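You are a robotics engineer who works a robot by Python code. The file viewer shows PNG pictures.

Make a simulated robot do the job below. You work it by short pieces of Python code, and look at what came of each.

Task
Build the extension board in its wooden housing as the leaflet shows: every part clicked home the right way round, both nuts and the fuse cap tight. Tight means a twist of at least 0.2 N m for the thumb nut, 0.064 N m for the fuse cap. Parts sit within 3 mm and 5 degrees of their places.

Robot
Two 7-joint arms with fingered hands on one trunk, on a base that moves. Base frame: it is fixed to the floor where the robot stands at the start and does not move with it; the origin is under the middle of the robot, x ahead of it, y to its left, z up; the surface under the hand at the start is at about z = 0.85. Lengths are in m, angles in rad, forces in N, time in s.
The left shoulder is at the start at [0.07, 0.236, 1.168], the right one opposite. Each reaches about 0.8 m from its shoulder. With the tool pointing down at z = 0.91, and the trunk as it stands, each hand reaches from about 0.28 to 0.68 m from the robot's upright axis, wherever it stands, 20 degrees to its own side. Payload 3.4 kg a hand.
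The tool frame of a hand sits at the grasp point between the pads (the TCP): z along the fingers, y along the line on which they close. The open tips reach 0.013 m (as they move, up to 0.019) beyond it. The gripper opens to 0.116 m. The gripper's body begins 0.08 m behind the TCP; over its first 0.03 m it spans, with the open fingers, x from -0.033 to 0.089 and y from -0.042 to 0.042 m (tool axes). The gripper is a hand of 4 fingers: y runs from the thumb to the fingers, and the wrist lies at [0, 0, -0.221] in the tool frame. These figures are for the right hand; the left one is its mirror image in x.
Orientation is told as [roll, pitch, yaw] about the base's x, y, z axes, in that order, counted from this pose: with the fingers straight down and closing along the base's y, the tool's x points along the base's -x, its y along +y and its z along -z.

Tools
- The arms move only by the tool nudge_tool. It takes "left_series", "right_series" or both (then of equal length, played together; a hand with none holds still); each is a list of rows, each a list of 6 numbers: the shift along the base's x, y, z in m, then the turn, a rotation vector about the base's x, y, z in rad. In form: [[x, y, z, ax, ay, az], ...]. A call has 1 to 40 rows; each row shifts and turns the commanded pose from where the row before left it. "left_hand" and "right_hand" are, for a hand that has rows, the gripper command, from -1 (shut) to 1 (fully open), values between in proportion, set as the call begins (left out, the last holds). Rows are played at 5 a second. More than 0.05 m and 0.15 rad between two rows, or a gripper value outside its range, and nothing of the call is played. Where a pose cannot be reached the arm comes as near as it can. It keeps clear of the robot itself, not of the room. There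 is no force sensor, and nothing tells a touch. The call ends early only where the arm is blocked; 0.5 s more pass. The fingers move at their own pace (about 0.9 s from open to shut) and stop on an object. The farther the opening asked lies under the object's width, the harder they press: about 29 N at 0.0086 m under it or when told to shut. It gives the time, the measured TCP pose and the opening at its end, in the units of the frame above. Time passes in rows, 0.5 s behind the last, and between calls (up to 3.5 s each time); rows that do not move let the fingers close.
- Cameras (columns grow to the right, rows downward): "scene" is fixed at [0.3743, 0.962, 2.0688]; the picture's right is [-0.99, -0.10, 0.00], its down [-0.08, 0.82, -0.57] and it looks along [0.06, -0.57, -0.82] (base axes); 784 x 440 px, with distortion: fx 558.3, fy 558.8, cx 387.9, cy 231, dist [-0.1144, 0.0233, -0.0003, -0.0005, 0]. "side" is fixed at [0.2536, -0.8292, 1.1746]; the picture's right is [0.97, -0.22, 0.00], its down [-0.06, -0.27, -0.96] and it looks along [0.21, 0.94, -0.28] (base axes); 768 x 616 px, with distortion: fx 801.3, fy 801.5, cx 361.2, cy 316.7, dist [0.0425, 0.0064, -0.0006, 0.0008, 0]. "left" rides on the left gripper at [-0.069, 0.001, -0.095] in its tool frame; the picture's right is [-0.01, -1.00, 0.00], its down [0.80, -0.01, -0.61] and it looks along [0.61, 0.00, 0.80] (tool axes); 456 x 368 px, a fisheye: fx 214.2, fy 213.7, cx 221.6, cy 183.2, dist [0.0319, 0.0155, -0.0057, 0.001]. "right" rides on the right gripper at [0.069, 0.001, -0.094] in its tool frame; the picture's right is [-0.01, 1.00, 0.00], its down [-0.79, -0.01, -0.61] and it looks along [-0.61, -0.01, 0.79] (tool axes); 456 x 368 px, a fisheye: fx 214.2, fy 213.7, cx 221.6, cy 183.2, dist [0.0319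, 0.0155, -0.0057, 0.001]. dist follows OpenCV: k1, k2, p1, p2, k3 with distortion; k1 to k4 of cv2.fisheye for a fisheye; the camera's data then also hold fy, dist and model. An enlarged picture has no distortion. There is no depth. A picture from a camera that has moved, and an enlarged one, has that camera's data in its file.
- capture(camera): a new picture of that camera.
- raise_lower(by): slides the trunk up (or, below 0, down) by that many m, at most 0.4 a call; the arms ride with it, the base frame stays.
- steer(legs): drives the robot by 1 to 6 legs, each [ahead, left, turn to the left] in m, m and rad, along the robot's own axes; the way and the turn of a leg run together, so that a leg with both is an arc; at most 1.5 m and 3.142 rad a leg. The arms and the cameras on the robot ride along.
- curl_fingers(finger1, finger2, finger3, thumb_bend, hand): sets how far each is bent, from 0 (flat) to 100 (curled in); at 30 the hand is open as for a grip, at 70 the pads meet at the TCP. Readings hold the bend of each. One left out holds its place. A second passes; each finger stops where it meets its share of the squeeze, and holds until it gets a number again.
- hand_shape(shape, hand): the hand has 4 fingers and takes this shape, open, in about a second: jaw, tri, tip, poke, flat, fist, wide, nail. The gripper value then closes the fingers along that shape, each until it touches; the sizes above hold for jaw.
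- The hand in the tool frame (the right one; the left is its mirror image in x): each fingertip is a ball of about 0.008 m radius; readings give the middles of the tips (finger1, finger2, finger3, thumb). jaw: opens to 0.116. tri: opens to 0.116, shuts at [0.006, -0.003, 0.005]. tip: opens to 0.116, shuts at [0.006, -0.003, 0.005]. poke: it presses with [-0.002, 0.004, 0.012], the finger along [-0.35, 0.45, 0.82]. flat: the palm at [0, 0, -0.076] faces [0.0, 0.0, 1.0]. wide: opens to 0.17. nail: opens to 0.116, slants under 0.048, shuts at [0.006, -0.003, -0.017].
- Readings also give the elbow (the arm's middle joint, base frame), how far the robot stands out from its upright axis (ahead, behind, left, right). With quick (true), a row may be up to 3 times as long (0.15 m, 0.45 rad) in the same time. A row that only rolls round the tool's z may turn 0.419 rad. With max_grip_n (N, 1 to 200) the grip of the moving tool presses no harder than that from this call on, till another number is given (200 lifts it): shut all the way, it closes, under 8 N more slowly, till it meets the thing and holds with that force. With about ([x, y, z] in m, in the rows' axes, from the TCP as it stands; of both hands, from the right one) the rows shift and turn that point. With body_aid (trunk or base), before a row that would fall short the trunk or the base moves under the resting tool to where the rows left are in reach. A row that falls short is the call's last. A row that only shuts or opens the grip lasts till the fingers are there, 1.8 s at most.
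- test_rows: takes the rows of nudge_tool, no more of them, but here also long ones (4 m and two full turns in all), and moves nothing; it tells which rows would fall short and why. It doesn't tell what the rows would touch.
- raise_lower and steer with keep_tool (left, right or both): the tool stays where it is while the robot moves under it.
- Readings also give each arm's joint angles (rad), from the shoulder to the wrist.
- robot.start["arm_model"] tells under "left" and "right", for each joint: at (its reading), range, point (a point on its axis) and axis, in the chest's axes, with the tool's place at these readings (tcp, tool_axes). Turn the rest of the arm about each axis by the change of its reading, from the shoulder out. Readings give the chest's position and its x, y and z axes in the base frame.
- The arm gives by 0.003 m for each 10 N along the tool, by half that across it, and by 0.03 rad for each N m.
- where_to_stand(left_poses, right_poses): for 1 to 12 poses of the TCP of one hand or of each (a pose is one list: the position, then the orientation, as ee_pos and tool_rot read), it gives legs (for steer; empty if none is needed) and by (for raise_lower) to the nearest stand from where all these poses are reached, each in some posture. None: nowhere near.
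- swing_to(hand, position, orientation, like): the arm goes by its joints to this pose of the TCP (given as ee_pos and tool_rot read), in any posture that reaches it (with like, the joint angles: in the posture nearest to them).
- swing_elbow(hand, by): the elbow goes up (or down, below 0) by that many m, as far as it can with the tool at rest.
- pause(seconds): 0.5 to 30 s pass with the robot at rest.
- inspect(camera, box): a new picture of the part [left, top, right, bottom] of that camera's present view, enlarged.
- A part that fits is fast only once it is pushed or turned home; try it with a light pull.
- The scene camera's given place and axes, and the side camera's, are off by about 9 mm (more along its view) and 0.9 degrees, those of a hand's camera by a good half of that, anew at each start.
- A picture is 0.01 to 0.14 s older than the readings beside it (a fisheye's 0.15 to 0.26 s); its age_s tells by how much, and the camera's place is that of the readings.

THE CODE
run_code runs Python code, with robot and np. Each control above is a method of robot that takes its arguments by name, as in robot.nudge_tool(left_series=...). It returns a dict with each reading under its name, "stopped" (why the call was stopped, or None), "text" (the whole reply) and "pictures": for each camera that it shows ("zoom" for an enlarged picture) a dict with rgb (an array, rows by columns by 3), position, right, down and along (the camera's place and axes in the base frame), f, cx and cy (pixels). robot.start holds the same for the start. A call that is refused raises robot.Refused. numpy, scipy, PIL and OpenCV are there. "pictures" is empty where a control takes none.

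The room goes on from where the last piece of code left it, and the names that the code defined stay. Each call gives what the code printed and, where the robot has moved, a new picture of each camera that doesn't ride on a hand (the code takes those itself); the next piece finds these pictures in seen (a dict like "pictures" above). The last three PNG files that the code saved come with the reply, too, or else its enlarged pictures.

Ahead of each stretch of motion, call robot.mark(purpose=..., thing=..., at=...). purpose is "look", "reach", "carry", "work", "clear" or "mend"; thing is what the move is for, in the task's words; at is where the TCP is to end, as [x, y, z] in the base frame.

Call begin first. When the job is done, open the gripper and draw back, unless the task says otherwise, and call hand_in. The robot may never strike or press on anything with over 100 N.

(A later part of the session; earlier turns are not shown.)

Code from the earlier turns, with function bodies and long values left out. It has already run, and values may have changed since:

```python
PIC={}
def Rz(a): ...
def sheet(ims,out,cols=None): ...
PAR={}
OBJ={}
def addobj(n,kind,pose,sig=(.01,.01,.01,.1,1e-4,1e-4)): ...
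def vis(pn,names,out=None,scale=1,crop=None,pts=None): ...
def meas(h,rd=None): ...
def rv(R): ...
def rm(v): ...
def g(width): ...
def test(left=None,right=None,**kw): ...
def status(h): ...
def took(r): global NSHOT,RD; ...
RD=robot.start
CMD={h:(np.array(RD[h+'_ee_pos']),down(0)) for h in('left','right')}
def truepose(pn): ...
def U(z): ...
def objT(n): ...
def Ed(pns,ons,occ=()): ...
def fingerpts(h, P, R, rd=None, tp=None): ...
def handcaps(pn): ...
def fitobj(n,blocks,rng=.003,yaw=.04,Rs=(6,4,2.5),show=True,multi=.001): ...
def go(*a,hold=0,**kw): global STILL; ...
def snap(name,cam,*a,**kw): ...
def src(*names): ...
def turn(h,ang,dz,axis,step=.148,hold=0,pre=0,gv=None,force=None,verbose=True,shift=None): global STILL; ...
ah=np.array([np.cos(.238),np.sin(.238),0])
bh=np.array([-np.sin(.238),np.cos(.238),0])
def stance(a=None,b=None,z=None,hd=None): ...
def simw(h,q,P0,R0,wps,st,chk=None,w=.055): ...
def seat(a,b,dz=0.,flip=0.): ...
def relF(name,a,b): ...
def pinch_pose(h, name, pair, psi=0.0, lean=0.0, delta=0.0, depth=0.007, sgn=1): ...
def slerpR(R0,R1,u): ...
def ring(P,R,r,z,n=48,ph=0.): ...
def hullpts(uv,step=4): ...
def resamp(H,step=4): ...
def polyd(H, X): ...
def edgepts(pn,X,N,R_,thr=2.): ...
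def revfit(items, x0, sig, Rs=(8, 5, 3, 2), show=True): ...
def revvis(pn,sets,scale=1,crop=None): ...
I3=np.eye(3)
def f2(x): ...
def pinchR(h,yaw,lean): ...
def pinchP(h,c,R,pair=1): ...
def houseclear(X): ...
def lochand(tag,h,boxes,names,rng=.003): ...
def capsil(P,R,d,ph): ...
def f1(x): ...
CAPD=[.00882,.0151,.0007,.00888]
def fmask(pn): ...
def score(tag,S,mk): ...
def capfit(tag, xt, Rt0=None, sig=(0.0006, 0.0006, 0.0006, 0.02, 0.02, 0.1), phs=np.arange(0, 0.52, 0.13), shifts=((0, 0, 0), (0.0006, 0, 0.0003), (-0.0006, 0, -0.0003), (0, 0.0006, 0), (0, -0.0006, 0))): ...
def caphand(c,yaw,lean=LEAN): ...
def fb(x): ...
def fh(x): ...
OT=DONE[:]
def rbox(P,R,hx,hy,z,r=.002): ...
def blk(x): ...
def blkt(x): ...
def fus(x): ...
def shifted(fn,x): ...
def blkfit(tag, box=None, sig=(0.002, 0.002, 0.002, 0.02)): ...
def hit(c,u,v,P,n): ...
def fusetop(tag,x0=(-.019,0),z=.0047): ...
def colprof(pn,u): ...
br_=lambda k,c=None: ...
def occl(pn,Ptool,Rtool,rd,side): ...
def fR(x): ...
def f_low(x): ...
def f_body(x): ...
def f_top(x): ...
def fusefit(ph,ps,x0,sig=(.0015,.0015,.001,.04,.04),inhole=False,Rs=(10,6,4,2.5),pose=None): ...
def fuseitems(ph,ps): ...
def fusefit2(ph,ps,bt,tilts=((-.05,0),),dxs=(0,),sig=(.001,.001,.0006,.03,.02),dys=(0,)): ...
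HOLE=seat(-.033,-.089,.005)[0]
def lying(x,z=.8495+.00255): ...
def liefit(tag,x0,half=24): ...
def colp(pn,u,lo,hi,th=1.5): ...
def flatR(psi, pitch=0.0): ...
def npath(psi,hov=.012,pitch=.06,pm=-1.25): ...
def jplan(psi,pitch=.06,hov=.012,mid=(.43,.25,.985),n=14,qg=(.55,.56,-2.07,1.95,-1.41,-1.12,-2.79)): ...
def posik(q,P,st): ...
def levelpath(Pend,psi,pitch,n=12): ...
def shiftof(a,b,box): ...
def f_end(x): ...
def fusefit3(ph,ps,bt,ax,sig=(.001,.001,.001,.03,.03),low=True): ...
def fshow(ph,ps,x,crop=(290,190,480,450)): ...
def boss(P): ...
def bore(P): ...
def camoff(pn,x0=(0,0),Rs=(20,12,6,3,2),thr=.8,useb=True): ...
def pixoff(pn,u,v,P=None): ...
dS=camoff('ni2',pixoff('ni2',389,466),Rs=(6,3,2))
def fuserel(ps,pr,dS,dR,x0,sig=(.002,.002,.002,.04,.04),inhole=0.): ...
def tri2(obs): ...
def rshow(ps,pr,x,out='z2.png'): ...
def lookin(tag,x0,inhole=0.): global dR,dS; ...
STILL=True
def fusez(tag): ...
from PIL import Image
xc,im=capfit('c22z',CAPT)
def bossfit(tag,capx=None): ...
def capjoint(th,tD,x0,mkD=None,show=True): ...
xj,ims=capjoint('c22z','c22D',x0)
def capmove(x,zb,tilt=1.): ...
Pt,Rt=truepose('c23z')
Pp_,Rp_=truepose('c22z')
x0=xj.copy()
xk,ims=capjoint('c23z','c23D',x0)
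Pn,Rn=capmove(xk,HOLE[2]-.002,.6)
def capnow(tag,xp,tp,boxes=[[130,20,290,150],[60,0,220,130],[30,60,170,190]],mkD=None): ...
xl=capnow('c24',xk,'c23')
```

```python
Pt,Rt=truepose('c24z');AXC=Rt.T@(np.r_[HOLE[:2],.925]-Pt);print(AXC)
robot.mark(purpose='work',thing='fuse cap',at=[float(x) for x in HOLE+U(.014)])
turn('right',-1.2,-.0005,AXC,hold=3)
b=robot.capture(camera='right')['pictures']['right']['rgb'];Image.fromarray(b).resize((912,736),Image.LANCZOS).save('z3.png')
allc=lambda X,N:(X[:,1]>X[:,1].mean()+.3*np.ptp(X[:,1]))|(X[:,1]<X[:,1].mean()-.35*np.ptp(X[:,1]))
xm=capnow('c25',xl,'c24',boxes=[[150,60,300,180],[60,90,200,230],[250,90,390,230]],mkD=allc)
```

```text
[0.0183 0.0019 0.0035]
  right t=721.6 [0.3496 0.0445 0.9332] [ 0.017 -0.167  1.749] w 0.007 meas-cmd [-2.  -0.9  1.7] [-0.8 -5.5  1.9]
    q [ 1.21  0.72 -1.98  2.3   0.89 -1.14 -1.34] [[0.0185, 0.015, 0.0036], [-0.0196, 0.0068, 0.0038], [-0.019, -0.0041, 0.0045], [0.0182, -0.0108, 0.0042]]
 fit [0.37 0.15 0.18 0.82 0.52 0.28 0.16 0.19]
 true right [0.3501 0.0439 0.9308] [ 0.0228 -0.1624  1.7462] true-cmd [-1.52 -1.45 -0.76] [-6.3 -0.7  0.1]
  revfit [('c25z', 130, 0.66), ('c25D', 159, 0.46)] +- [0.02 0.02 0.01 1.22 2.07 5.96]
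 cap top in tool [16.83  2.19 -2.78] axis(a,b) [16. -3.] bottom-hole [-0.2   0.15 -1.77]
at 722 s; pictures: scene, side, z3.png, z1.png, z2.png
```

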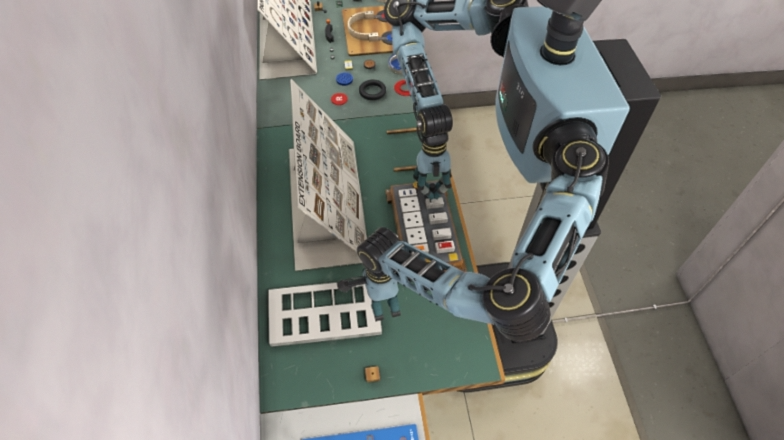

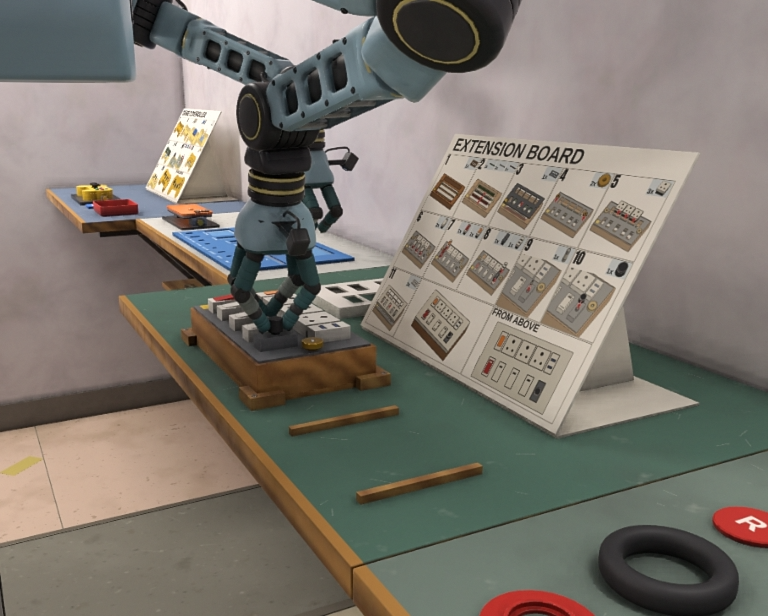

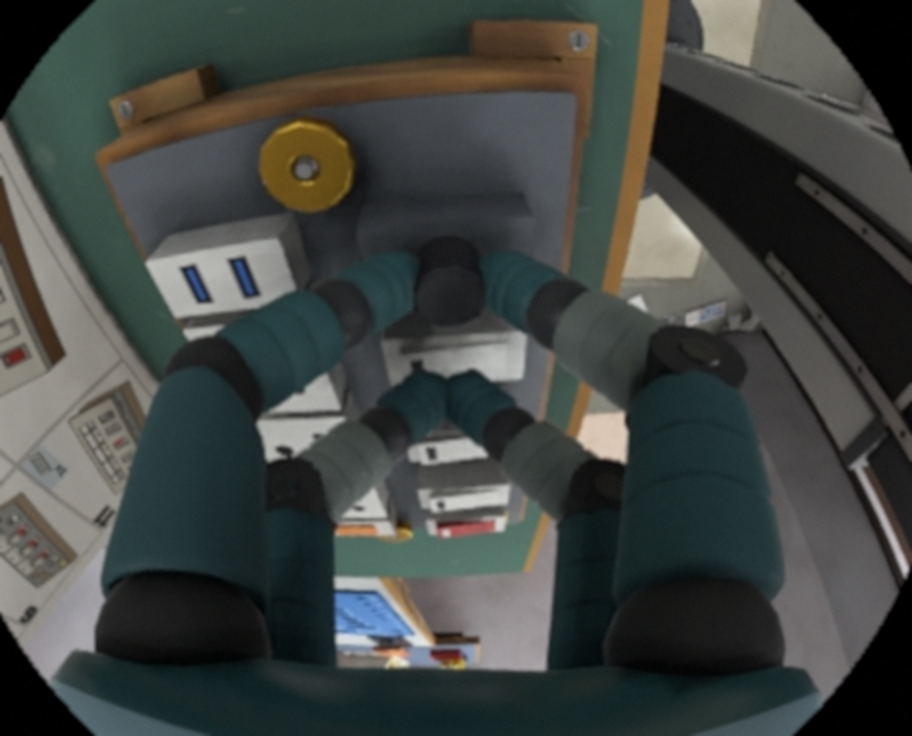

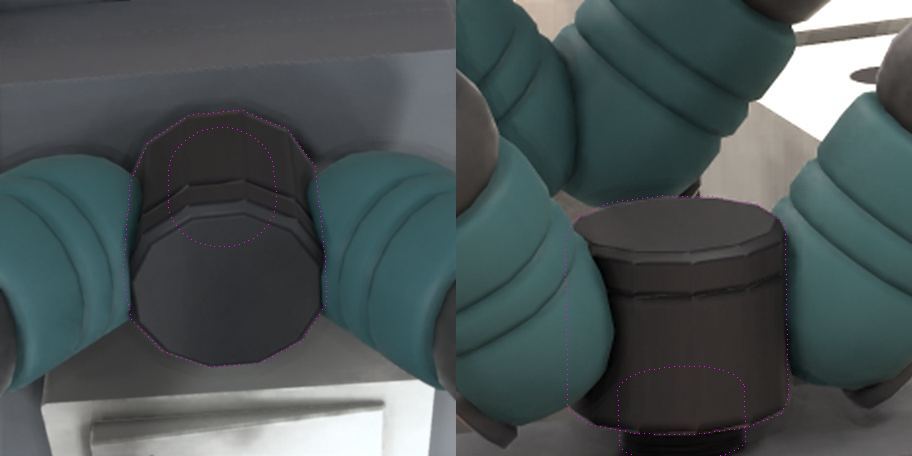

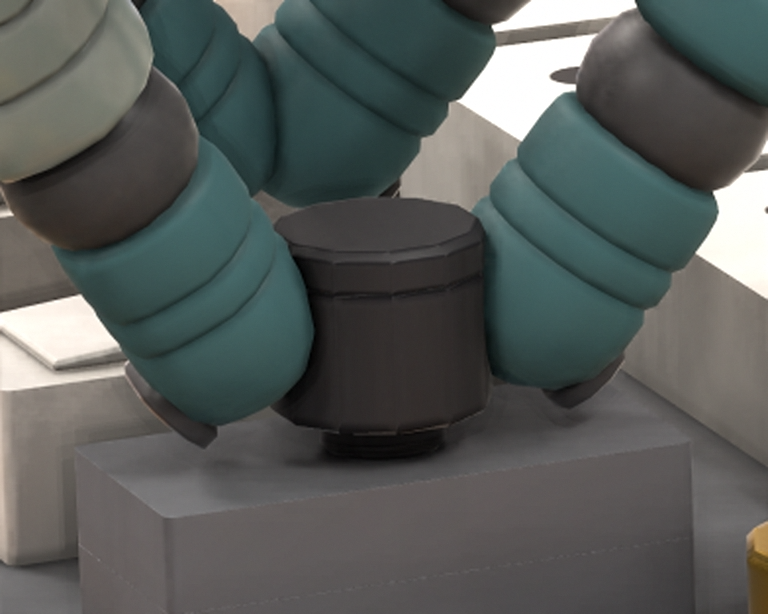

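```python
P0,R0=CMD['right'];ab=R0@AXC
wp=[(P0+ab-Rz(a_)@ab,Rz(a_)@R0) for a_ in np.arange(-.3,-4.5,-.3)]
t=test(right=wp);print(t['text'][:300])
q1,e,pts,cl,qs=simw('right',np.array(RD['right_joint angles']),P0,R0,wp,stance(),chk=True,w=.02);print(np.round(q1,2),e,cl)
if 'every row is in reach' in t:
    turn('right',-2.4,-.0007,AXC,hold=3)
    b=robot.capture(camera='right')['pictures']['right']['rgb'];Image.fromarray(b).resize((912,736),Image.LANCZOS).save('z3.png')
    snap('c26z','right',box=[185,100,265,180]);handcaps('c26z');snap('c26D','side',HOLE+U(.006),22)
    sheet([revvis('c25z',[]),revvis('c26z',[])],'z1.png');sheet([revvis('c26D',[capsil(np.r_[HOLE[:2],xm[2]]+dS,I3,CAPD,0)])],'z2.png')
```

```text
35 rows: every row is in reach
right fingertips at the last pose, as now bent (base frame): [[0.357, 0.015, 0.924], [0.319, 0.008, 0.931], [0.315, 0.018, 0.93], [0.346, 0.038, 0.924]]
every row is in reach
right fingertips at the last pose, as now bent (base frame): [[0.357, 0.015, 0.924], [0.319, 0.008, 0.931], [0.315, 0.018, 0.93], [0.346, 0.038, 0.924]]
[ 0.17  0.46 -0.97  2.18  0.55 -1.98  2.58] 4.2075191185956284e-07 {'upper': array([389, 283, 308]), 'fore': array([412, 263, 275]), 'wrist': array([414, 248, 258]), 'hand': array([386, 156, 219])}
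  right t=726.5 [0.3651 0.0151 0.9305] [ 0.015 -0.166 -0.649] w 0.007 meas-cmd [-0.3 -0.6 -0.3] [-4.1  6.5  3.6]
    q [ 0.68  0.65 -1.54  2.28  0.58 -1.75  0.89] [[0.0185, 0.015, 0.0036], [-0.0196, 0.0068, 0.0038], [-0.019, -0.0041, 0.0045], [0.0182, -0.0108, 0.0042]]
at 726 s; pictures: scene, side, z3.png, z1.png, z2.png
```

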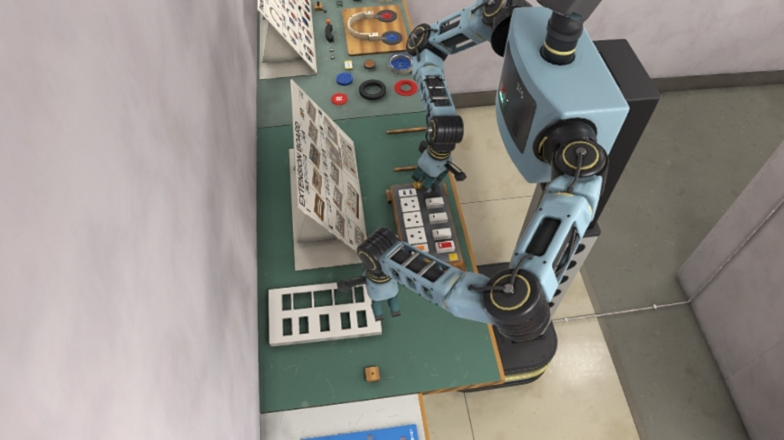

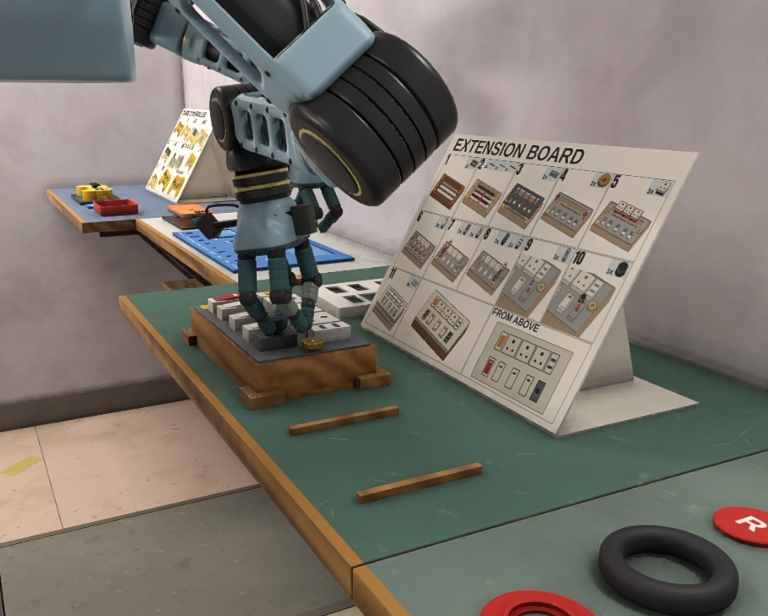

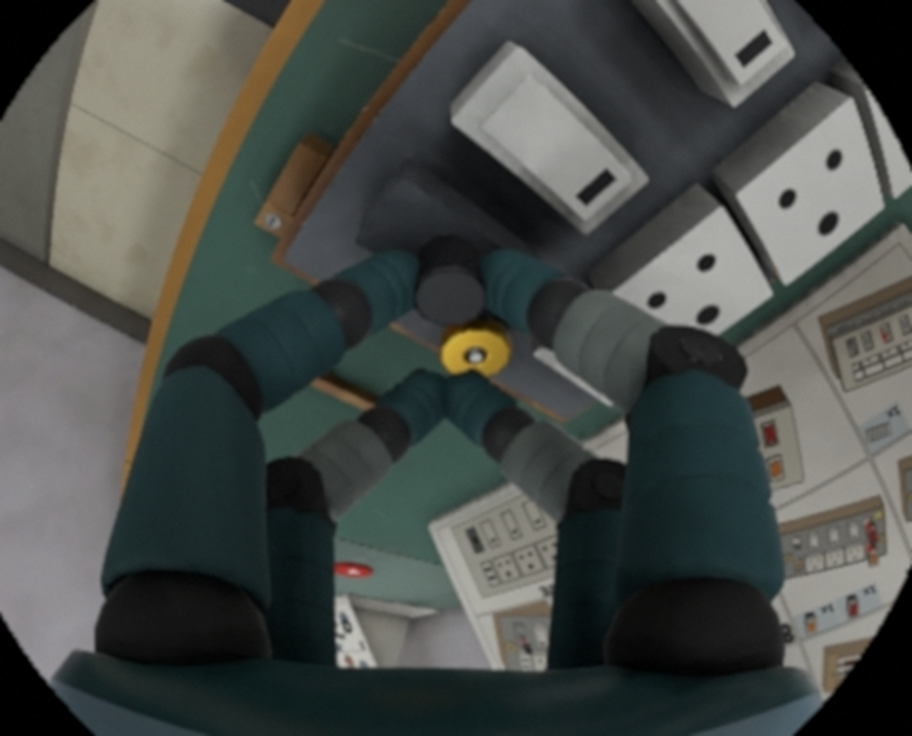

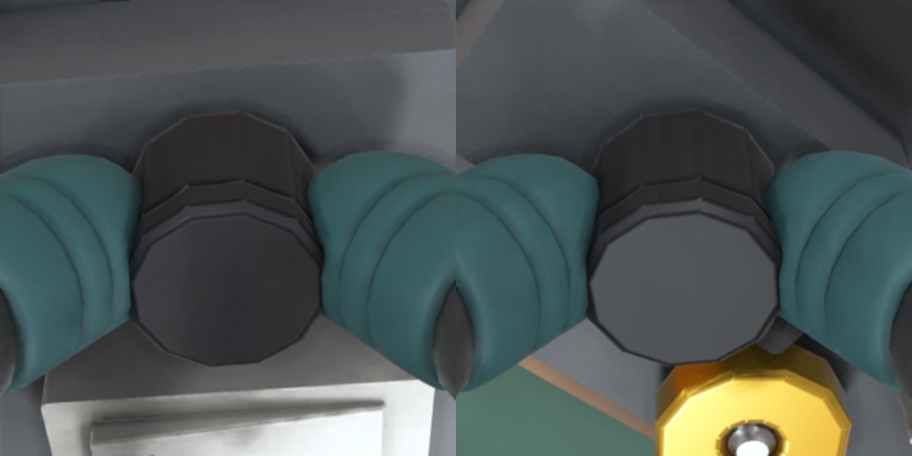

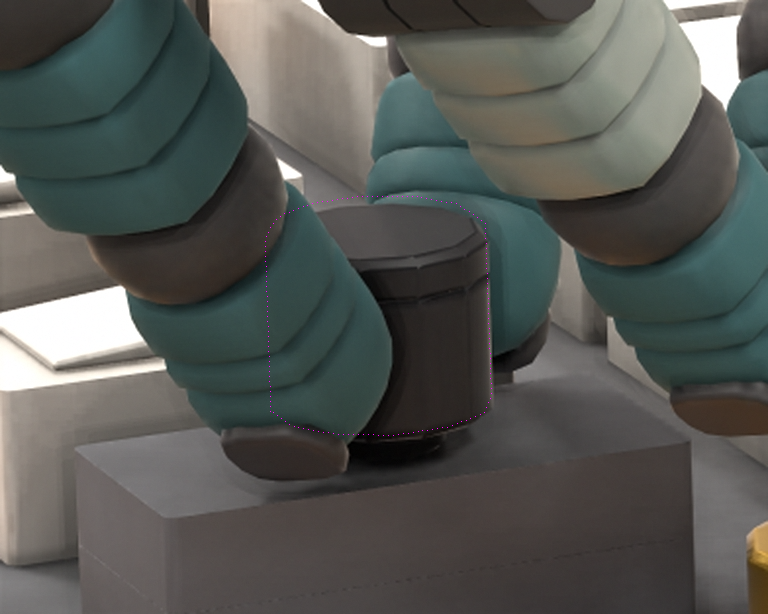

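```python
def capz(tag,z0=.930,mk=None):
    snap(tag,'side',HOLE+U(.006),22)
    best=[]
    mk=mk or (lambda X,N:np.abs(N[:,1])>.6)
    for ph in np.arange(0,.52,.13):
        f=lambda x:capsil(np.r_[HOLE[:2],x[0]]+dS+ah*x[1],I3,CAPD,x[2])
        x=revfit([(tag,f,mk,1.5)],[z0,0,ph],[.001,.0002,.1],Rs=(10,5,3,2),show=False);best.append((score(tag,f(x),mk),x))
    sc,x=max(best,key=lambda t:t[0]);print(' cap top %.2f mm over boss top, bottom gap %.2f, da %.2f, phase %.1f deg, score %.2f'%((x[0]-HOLE[2])*1000,(x[0]-CAPD[1]-HOLE[2]+.005)*1000,x[1]*1000,np.degrees(x[2])%30,sc))
    return x,revvis(tag,[f(x)])
x_,im_=capz('c26E',.9303)
P0,R0=CMD['right'];ab=R0@AXC
wp=[(P0+ab-Rz(a_)@ab,Rz(a_)@R0) for a_ in np.arange(-.3,-2.15,-.3)]
t=test(right=wp);print(t['text'][:100])
if 'every row is in reach' in t:
    turn('right',-2.0,-.0004,AXC,hold=3)
    snap('c27z','right',box=[185,100,265,180]);handcaps('c27z');x2_,im2_=capz('c27D',.930)
    sheet([revvis('c26z',[]),revvis('c27z',[])],'z1.png');sheet([im_,im2_],'z2.png')
```

```text
cap top 12.78 mm over boss top, bottom gap 2.68, da -0.17, phase 18.0 deg, score 0.61
17 rows: every row is in reach
right fingertips at the last pose, as now bent (base frame): [[0.357, 0.014, 0.924], [0.319, 0.007, 0.931], [0.315, 0.018, 0.93], [0.346, 0.038, 0.924]]
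every row is in reach
right fingertips at the last pose, as now bent (base frame): [[0.357, 0.014, 0
  right t=730.8 [0.3359 0.0201 0.9318] [ 0.018 -0.169 -2.648] w 0.007 meas-cmd [-0.5 -1.3  1.4] [3.6 2.3 5.1]
    q [ 0.38  0.58 -1.17  2.2   0.72 -1.87  2.66] [[0.0185, 0.015, 0.0036], [-0.0196, 0.0068, 0.0038], [-0.019, -0.0041, 0.0045], [0.0175, -0.0123, 0.0042]]
 cap top 12.29 mm over boss top, bottom gap 2.19, da 0.16, phase 13.3 deg, score 0.58
at 731 s; pictures: scene, side, z1.png, z2.png
```

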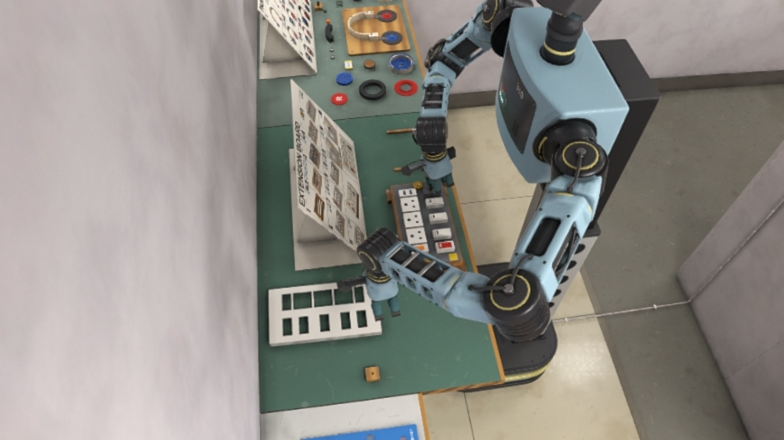

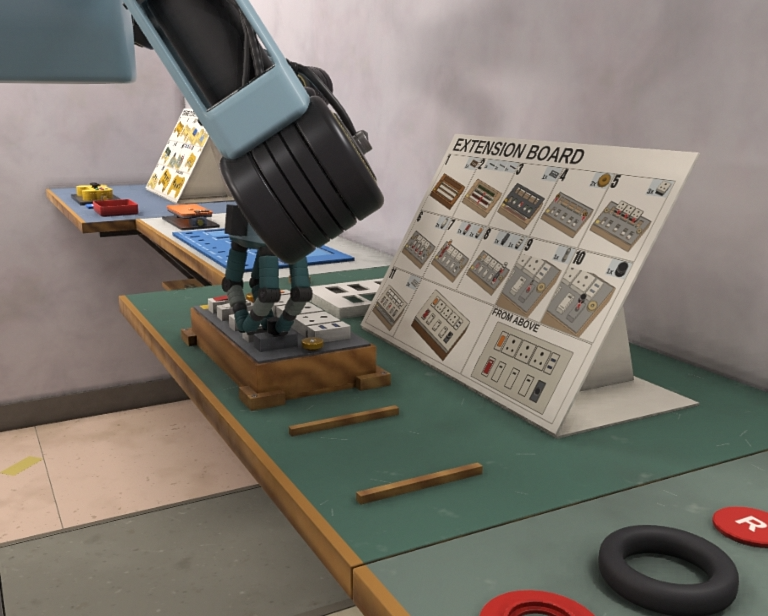

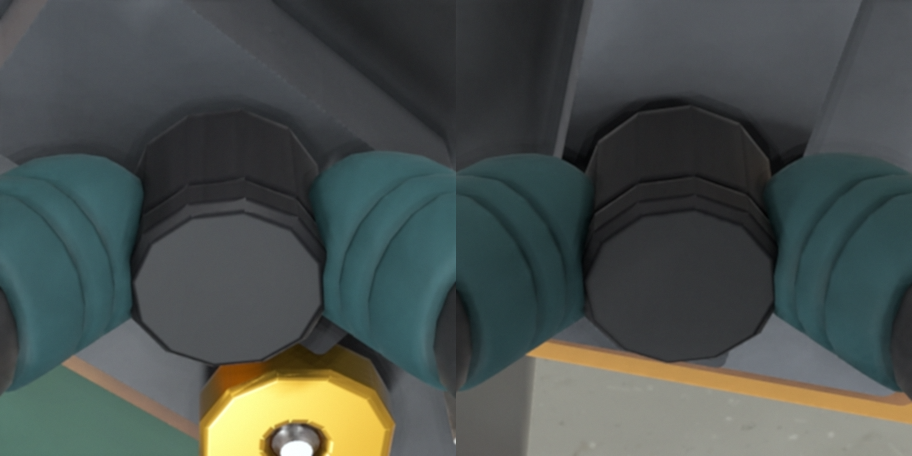

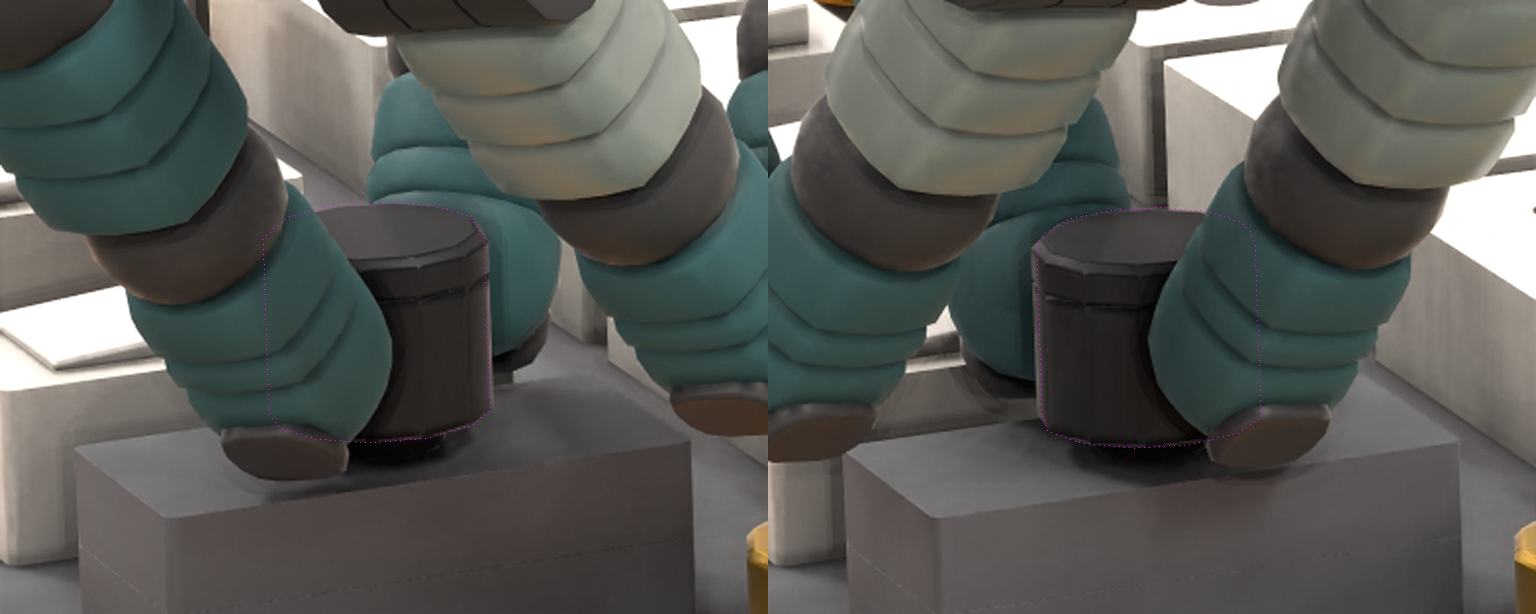

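```python
def rewind(h,Pt,Rt,ang,axis,lift=.005,step=.3,w=.034):
    global STILL
    P0,R0=CMD[h];A0=P0+R0@axis;A1=Pt+Rt@axis
    n=int(np.ceil(abs(ang)/step));wt=np.r_[.25,.6,np.ones(n-2),.6,.25];wt/=wt.sum();u=np.cumsum(wt)
    dR=rv(Rt@(Rz(ang)@R0).T);prof=np.minimum(1,np.minimum(np.arange(1,len(u)+1)/2,np.arange(len(u)-1,-1,-1)/2))*lift
    rows=[[0.]*6];Ap,Rp=A0,R0
    for k in range(len(u)):
        A=A0+(A1-A0)*u[k]+U(prof[k]);R=rm(dR*u[k])@Rz(ang*u[k])@R0;rows.append([float(x) for x in np.r_[A-Ap,rv(R@Rp.T)]]);Ap,Rp=A,R
    rows+=[[0.]*6]*2
    r=robot.nudge_tool(**{h+'_series':rows,'about':[float(x) for x in R0@axis],'quick':True,h+'_hand':g(w)});took(r);CMD[h]=(Pt,Rt);STILL=True;status(h)
    print('    q',np.round(r[h+'_joint angles'],2),r[h+'_fingertips'])
    if r.get('stopped') or [k for k in r if 'out of reach' in k]: print(r['text']);CMD[h]=meas(h);raise RuntimeError('stopped')
PG0,RG0=Pn.copy(),Rn.copy()
robot.mark(purpose='reach',thing='fuse cap',at=[float(x) for x in PG0+U(.0004)])
rewind('right',PG0+U(.0004),RG0,5.6,AXC)
ns=lochand('c28','right',[[130,20,290,150],[60,0,220,130],[30,60,170,190]],['f5']+list(OT))
snap('c28z','right',box=[170,85,280,195]);x3_,im3_=capz('c28D',.9298)
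Pt,Rt=truepose('c28z');print('axis in tool',np.round(Rt.T@(np.r_[HOLE[:2],x3_[0]]-Pt)*1000,2))
sheet([revvis('c28z',[capsil(np.r_[HOLE[:2],x3_[0]],I3,CAPD,x3_[2])])],'z1.png');sheet([im3_],'z2.png')
```

```text
right t=736.6 [0.3345 0.0326 0.9338] [ 0.016 -0.169  2.949] w 0.0348 meas-cmd [-1.5 -0.6  1.4] [ 6.2 -0.9  1.8]
    q [ 1.58  0.47 -2.26  2.24  1.27 -0.94 -2.48] [[0.019, 0.0248, 0.004], [-0.0189, 0.0246, 0.0042], [-0.0192, -0.0252, 0.0055], [0.0182, -0.0244, 0.0054]]
 fit [0.2  0.29 0.87 0.08 0.13 0.08 0.24 0.28 0.17 0.35 0.43 0.36 0.47 0.55 0.55 0.2  0.25 0.09]
 true right [0.3344 0.0323 0.9326] [ 0.0164 -0.1675  2.9401] true-cmd [-1.58 -0.84  0.21] [ 5.5 -2.4 -7.1]
 cap top 12.88 mm over boss top, bottom gap 2.78, da 0.60, phase 13.1 deg, score 0.41
axis in tool [17.47  2.28 -0.63]
at 737 s; pictures: scene, side, z1.png, z2.png
```

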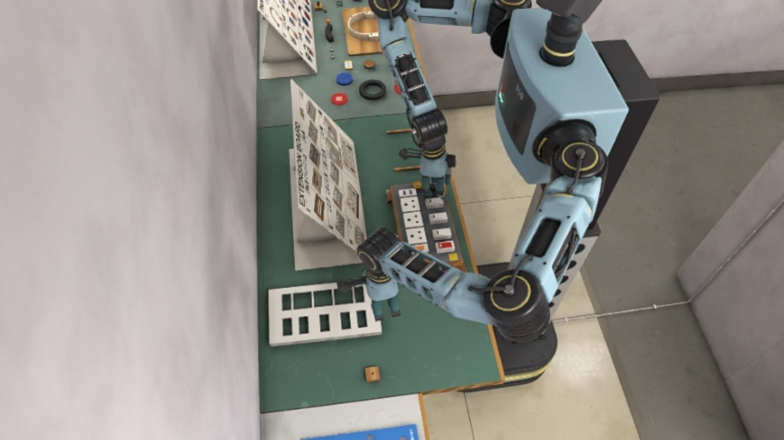

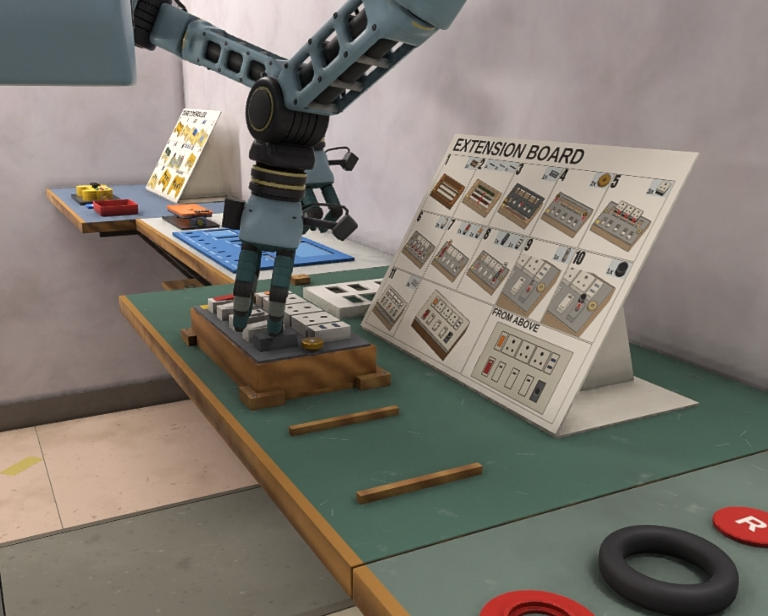

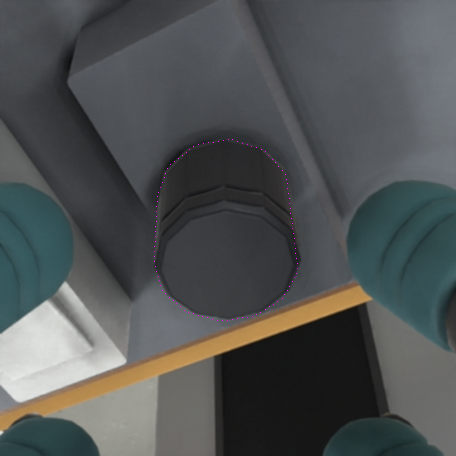

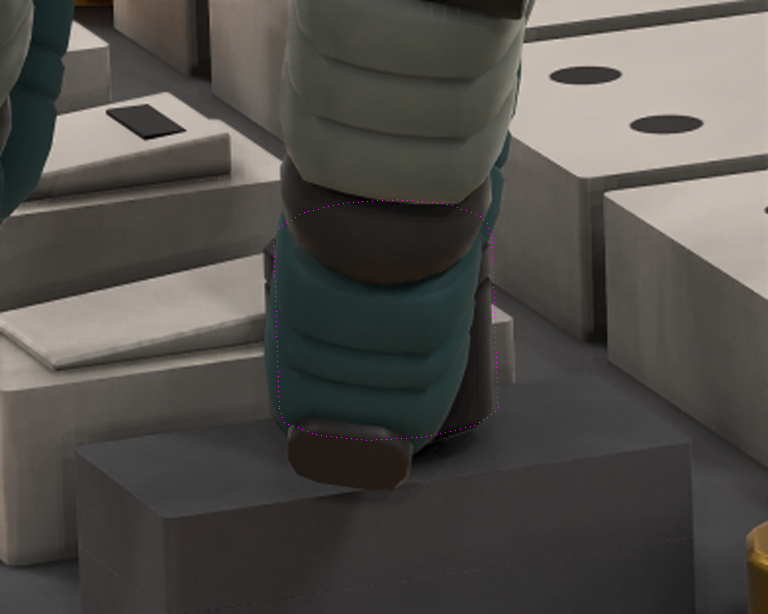

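```python
robot.mark(purpose='work',thing='fuse cap',at=[float(x) for x in HOLE+U(.013)])
P0,R0=CMD['right'];go(right=[(P0-U(.001),R0)],rg=-1,force=12,hold=5)
print(RD['right_fingertips'])
snap('c29z','right',box=[185,100,265,180]);handcaps('c29z')
AXC=np.array([.0183,.0021,.0035])
turn('right',-3.6,-.0006,AXC,hold=3)
snap('c30z','right',box=[185,100,265,180]);handcaps('c30z');x4_,im4_=capz('c30D',.929)
sheet([revvis('c29z',[]),revvis('c30z',[])],'z1.png');sheet([im4_],'z2.png')
```

```text
right t=739.0 [0.3341 0.0324 0.9317] [ 0.017 -0.17   2.949] w 0.0091 meas-cmd [-1.9 -0.8  0.3] [5.4 0.3 1.9]
    q [ 1.58  0.47 -2.27  2.24  1.26 -0.94 -2.48] elb [0.4832, -0.1998, 1.3173]
[[0.0186, 0.0154, 0.0044], [-0.0189, 0.0068, 0.0034], [-0.019, -0.0045, 0.0037], [0.0177, -0.0117, 0.0045]]
  right t=744.9 [0.3643 0.0134 0.9329] [ 0.017 -0.161 -0.649] w 0.0089 meas-cmd [-0.9 -1.9  2.1] [0.5 9.3 3.9]
    q [ 0.84  0.66 -1.68  2.3   0.67 -1.68  0.99] [[0.0193, 0.0157, 0.0033], [-0.0189, 0.0068, 0.0034], [-0.019, -0.0045, 0.0037], [0.0174, -0.0105, 0.0039]]
 cap top 12.06 mm over boss top, bottom gap 1.96, da 0.40, phase 5.3 deg, score 0.35
at 745 s; pictures: scene, side, z1.png, z2.png
```

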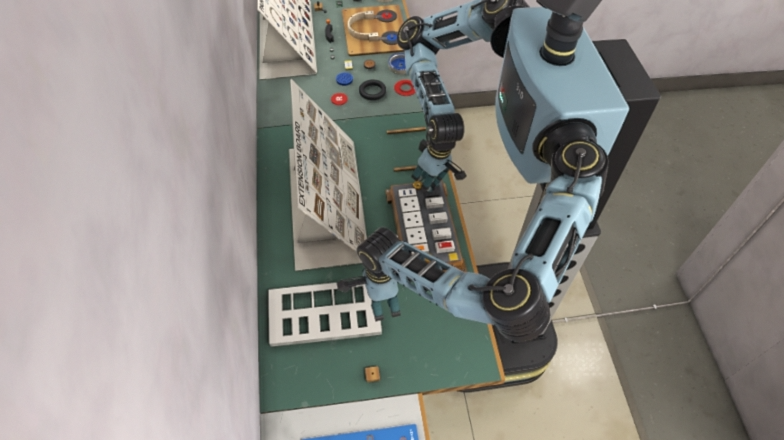

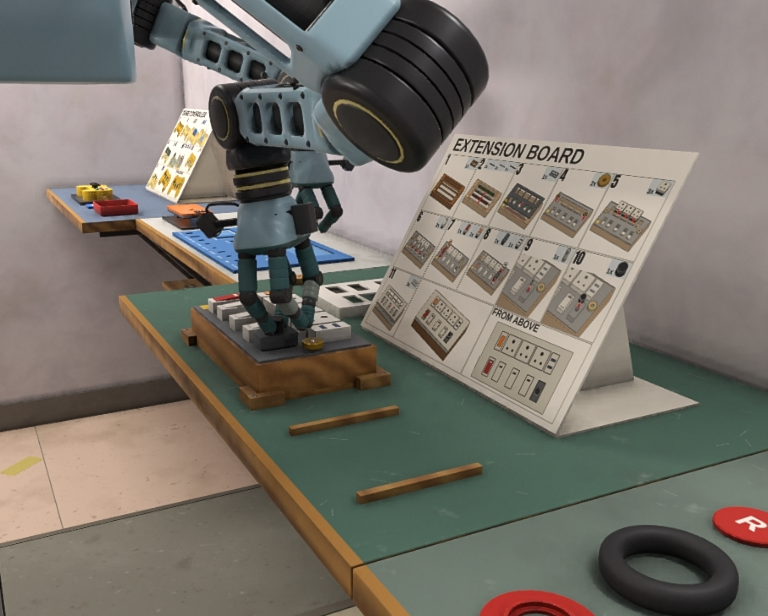

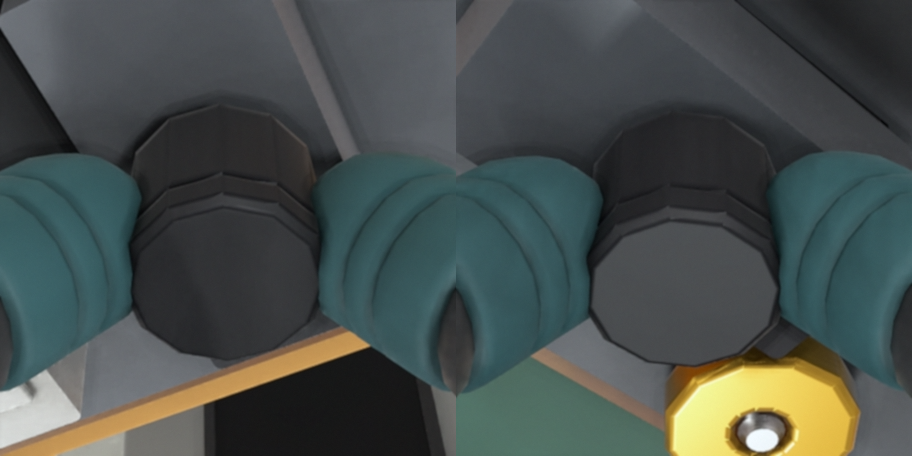

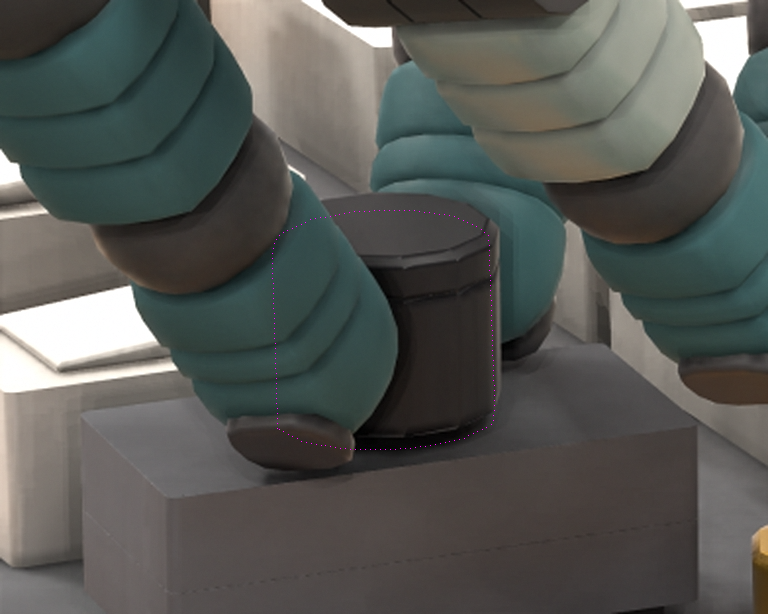

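```python
snap('c31D','side',HOLE-U(.008),42)
addobj('holder_s',OBJ['holder'],PAR['P:holder'].copy() if 'P:holder' in PAR else None,(.002,.002,.003,.05,.05,.05))
print(PAR['P:holder'],seat(-.033,-.089))
sheet([vis('c31D',['holder','sw1','usb','f5'])],'z1.png');sheet([revvis('c31D',[])],'z2.png')
b=robot.capture(camera='right')['pictures']['right']['rgb'];Image.fromarray(b).resize((912,736),Image.LANCZOS).save('z3.png')
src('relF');print(OBJ['holder'] if isinstance(OBJ['holder'],str) else type(OBJ['holder']))
```

```text
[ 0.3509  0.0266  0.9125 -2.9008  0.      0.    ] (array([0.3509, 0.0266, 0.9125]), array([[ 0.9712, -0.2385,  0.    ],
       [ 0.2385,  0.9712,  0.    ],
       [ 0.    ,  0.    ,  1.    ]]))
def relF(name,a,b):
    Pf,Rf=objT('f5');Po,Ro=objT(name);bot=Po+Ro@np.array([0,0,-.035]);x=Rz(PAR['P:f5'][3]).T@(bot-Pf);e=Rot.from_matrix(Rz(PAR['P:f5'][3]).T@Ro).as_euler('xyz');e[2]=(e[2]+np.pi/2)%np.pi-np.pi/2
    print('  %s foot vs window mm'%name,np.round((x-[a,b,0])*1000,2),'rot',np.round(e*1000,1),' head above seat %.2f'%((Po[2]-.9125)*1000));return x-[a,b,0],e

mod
at 745 s; pictures: z1.png, z2.png, z3.png
```

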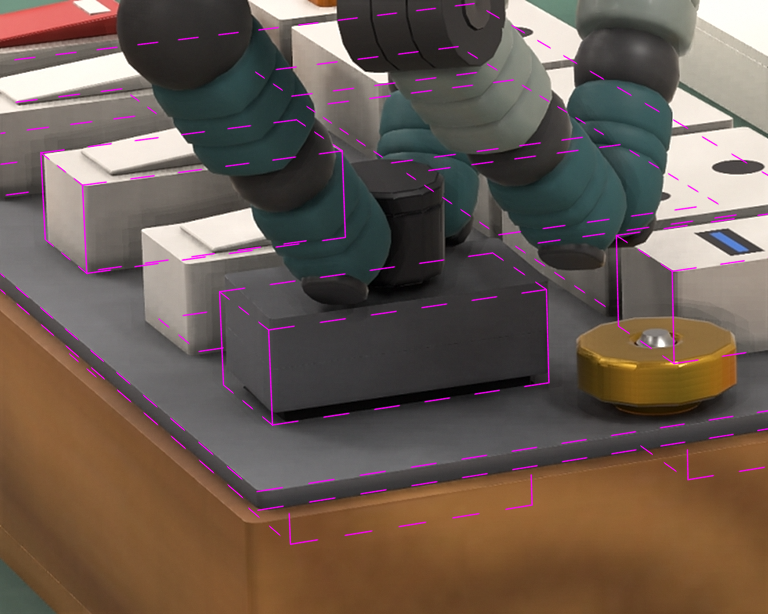

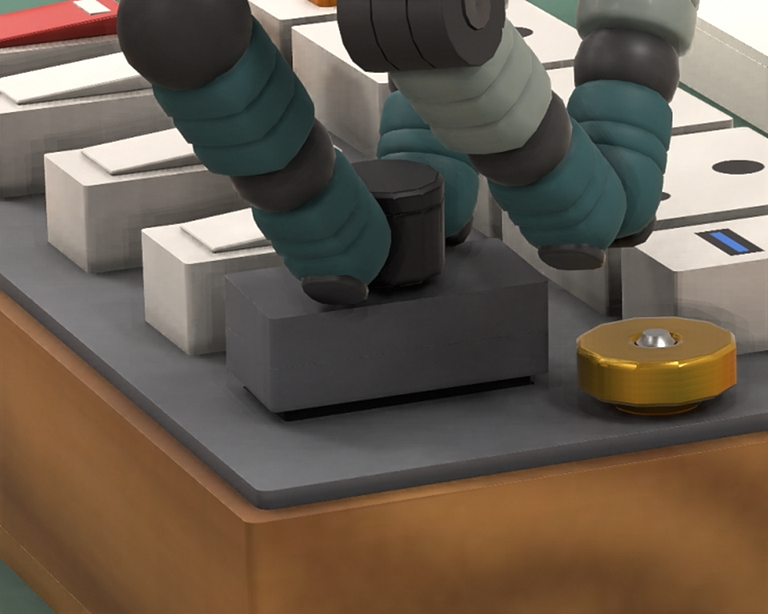

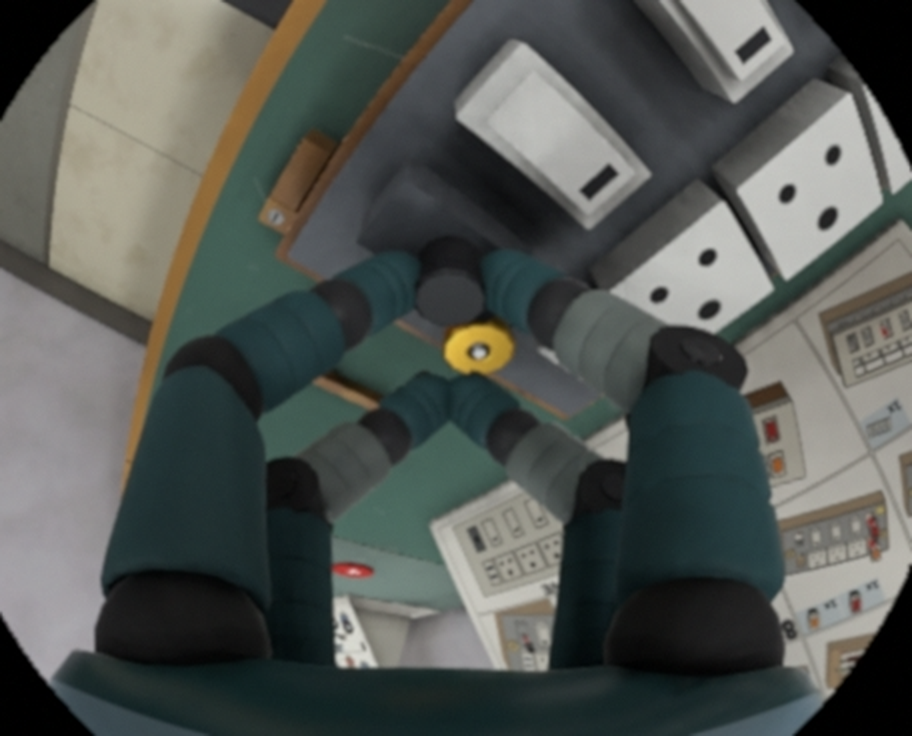

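```python
ns=lochand('c32','right',[[200,10,340,130],[280,50,420,190],[130,40,270,180]],['f5']+[o for o in OT])
snap('c32S','scene',HOLE,30)
snap('c32D','side',HOLE-U(.006),30)
PIC['c32D']['caps']=[(c,r+.001) for c,r in fingerpts('right',*truepose('c32a'),RD)]+[(HOLE+U(z),.0095) for z in(.0,.005,.01)]
snap('c32h','right',box=[165,70,285,190]);handcaps('c32h');PIC['c32h']['caps']+=[(HOLE+U(z),.0098) for z in(.002,.006,.01)]
addobj('holder_s',OBJ['holder'],PAR['P:holder']+[0,0,.002,0,0,0],(.002,.002,.003,.06,.06,.06));b=Ed(['c32D','c32h'],'holder_s',['sw1','sw3','usb']);fitobj('holder_s',b,rng=0,multi=.0007,Rs=(10,6,4,2.5));relF('holder_s',-.033,-.089)
print(PAR['P:holder_s']-PAR['P:holder'])
Ph,Rh=objT('holder_s')
f=lambda x:capsil(Ph+Rh@np.array([0,0,x[0]])+dS,Rh,CAPD,x[1])
mk=lambda X,N:(X[:,0]>X[:,0].mean()-20)
best=[]
for ph in np.arange(0,.52,.13):
    x=revfit([('c32D',f,mk,1.5)],[.0165,ph],[.001,.1],Rs=(10,5,3,2),show=False);best.append((score('c32D',f(x),mk),x))
sc,x=max(best,key=lambda t:t[0]);print('cap top over holder top',x[0],'gap',x[0]-CAPD[1],sc)
sheet([vis('c32D',['holder_s'])],'z1.png');sheet([revvis('c32D',[f(x)])],'z2.png');sheet([vis('c32h',['holder_s'])],'z3.png')
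```

```text
fit [0.7  0.57 0.32 0.42 0.33 0.23 0.24 0.27 0.14 0.27]
 true right [0.3631 0.0128 0.9315] [ 0.0172 -0.1615 -0.6535] true-cmd [-2.07 -2.48  0.68] [ 0.3  8.8 -0.5]
c32D/holder_s n147 0.25; c32h/holder_s n98 0.40
  holder_s foot vs window mm [ -0.11   0.62 -17.51] rot [-52.   -1.6 -12.1]  head above seat 2.34
[ 0.0002 -0.0012  0.0023 -0.0121 -0.052  -0.0016]
cap top over holder top 0.016607985815862224 gap 0.0015079858158622231 0.7559367722304463
at 745 s; pictures: z1.png, z2.png, z3.png
```

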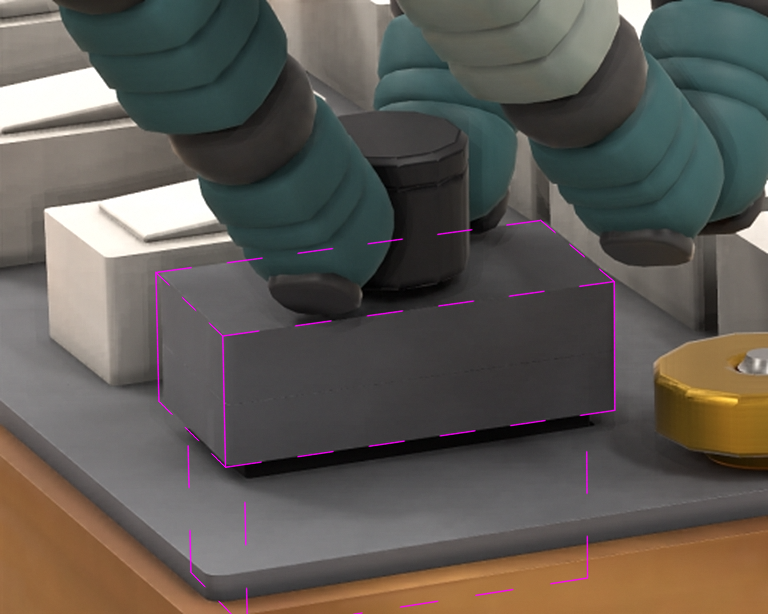

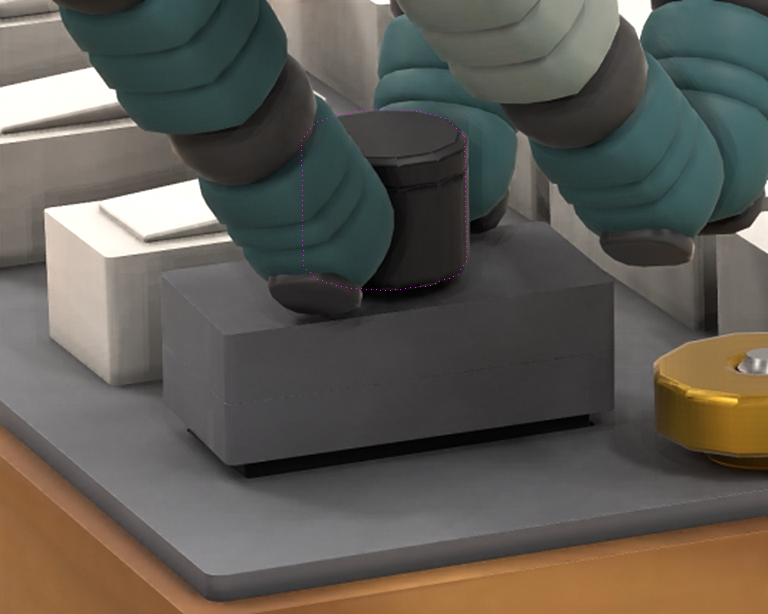

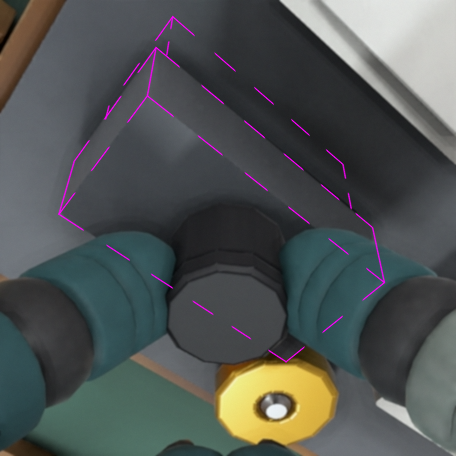

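```python
P0,R0=CMD['right'];PRE=P0.copy()
Pq=P0+bh*.0020+ah*.0001
robot.mark(purpose='mend',thing='fuse holder',at=[float(x) for x in Pq-U(.003)])
go(right=[(Pq-U(.001),R0),(Pq-U(.0085),R0)],v=.003,blend=.001,hold=3)
def holdernow(tag,hb=[165,70,285,190],lb=[[200,10,340,130],[280,50,420,190],[130,40,270,180]],z0=0.):
    ns=lochand(tag,'right',lb,['f5']+[o for o in OT])
    snap(tag+'D','side',HOLE-U(.006),30)
    PIC[tag+'D']['caps']=[(c,r+.001) for c,r in fingerpts('right',*truepose(tag+'a'),RD)]+[(HOLE+U(z),.0095) for z in(.0,.005,.01)]
    snap(tag+'h','right',box=hb);handcaps(tag+'h');PIC[tag+'h']['caps']+=[(HOLE+U(z),.0098) for z in(.002,.006,.01)]
    addobj('holder_s',OBJ['holder'],PAR['P:holder']+[0,0,z0,0,0,0],(.002,.002,.003,.06,.06,.06));b=Ed([tag+'D',tag+'h'],'holder_s',['sw1','sw3','usb']);fitobj('holder_s',b,rng=0,multi=.0007,Rs=(10,6,4,2.5));relF('holder_s',-.033,-.089)
    Ph,Rh=objT('holder_s')
    f=lambda x:capsil(Ph+Rh@np.array([0,0,x[0]])+dS,Rh,CAPD,x[1]);fm=fmask(tag+'D') if False else None
    mk=lambda X,N:N[:,0]>-2
    best=[]
    for ph in np.arange(0,.52,.13):
        x=revfit([(tag+'D',f,mk,1.5)],[.0165,ph],[.001,.1],Rs=(10,5,3,2),show=False);best.append((score(tag+'D',f(x),mk),x))
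    sc,x=max(best,key=lambda t:t[0]);print(' cap gap mm %.2f score %.2f'%((x[0]-CAPD[1])*1000,sc))
    snap(tag+'z','right',box=[185,100,265,180]);handcaps(tag+'z')
    sheet([vis(tag+'D',['holder_s']),revvis(tag+'D',[f(x)])],'z2.png')
holdernow('c33');sheet([revvis('c30z',[]),revvis('c33z',[])],'z1.png');print(RD['right_fingertips'])
```

```text
Traceback (most recent call last):
  File "code321", line 4, in <module>
    go(right=[(Pq-U(.001),R0),(Pq-U(.0085),R0)],v=.003,blend=.001,hold=3)
    ~~^^^^^^^^^^^^^^^^^^^^^^^^^^^^^^^^^^^^^^^^^^^^^^^^^^^^^^^^^^^^^^^^^^^
  File "code59", line 9, in go
    r=_go0(*a,hold=hold,**kw);STILL=hold>=2;return r
TypeError: <lambda>() got an unexpected keyword argument 'v'
at 745 s; pictures: none, as the robot has not moved
```

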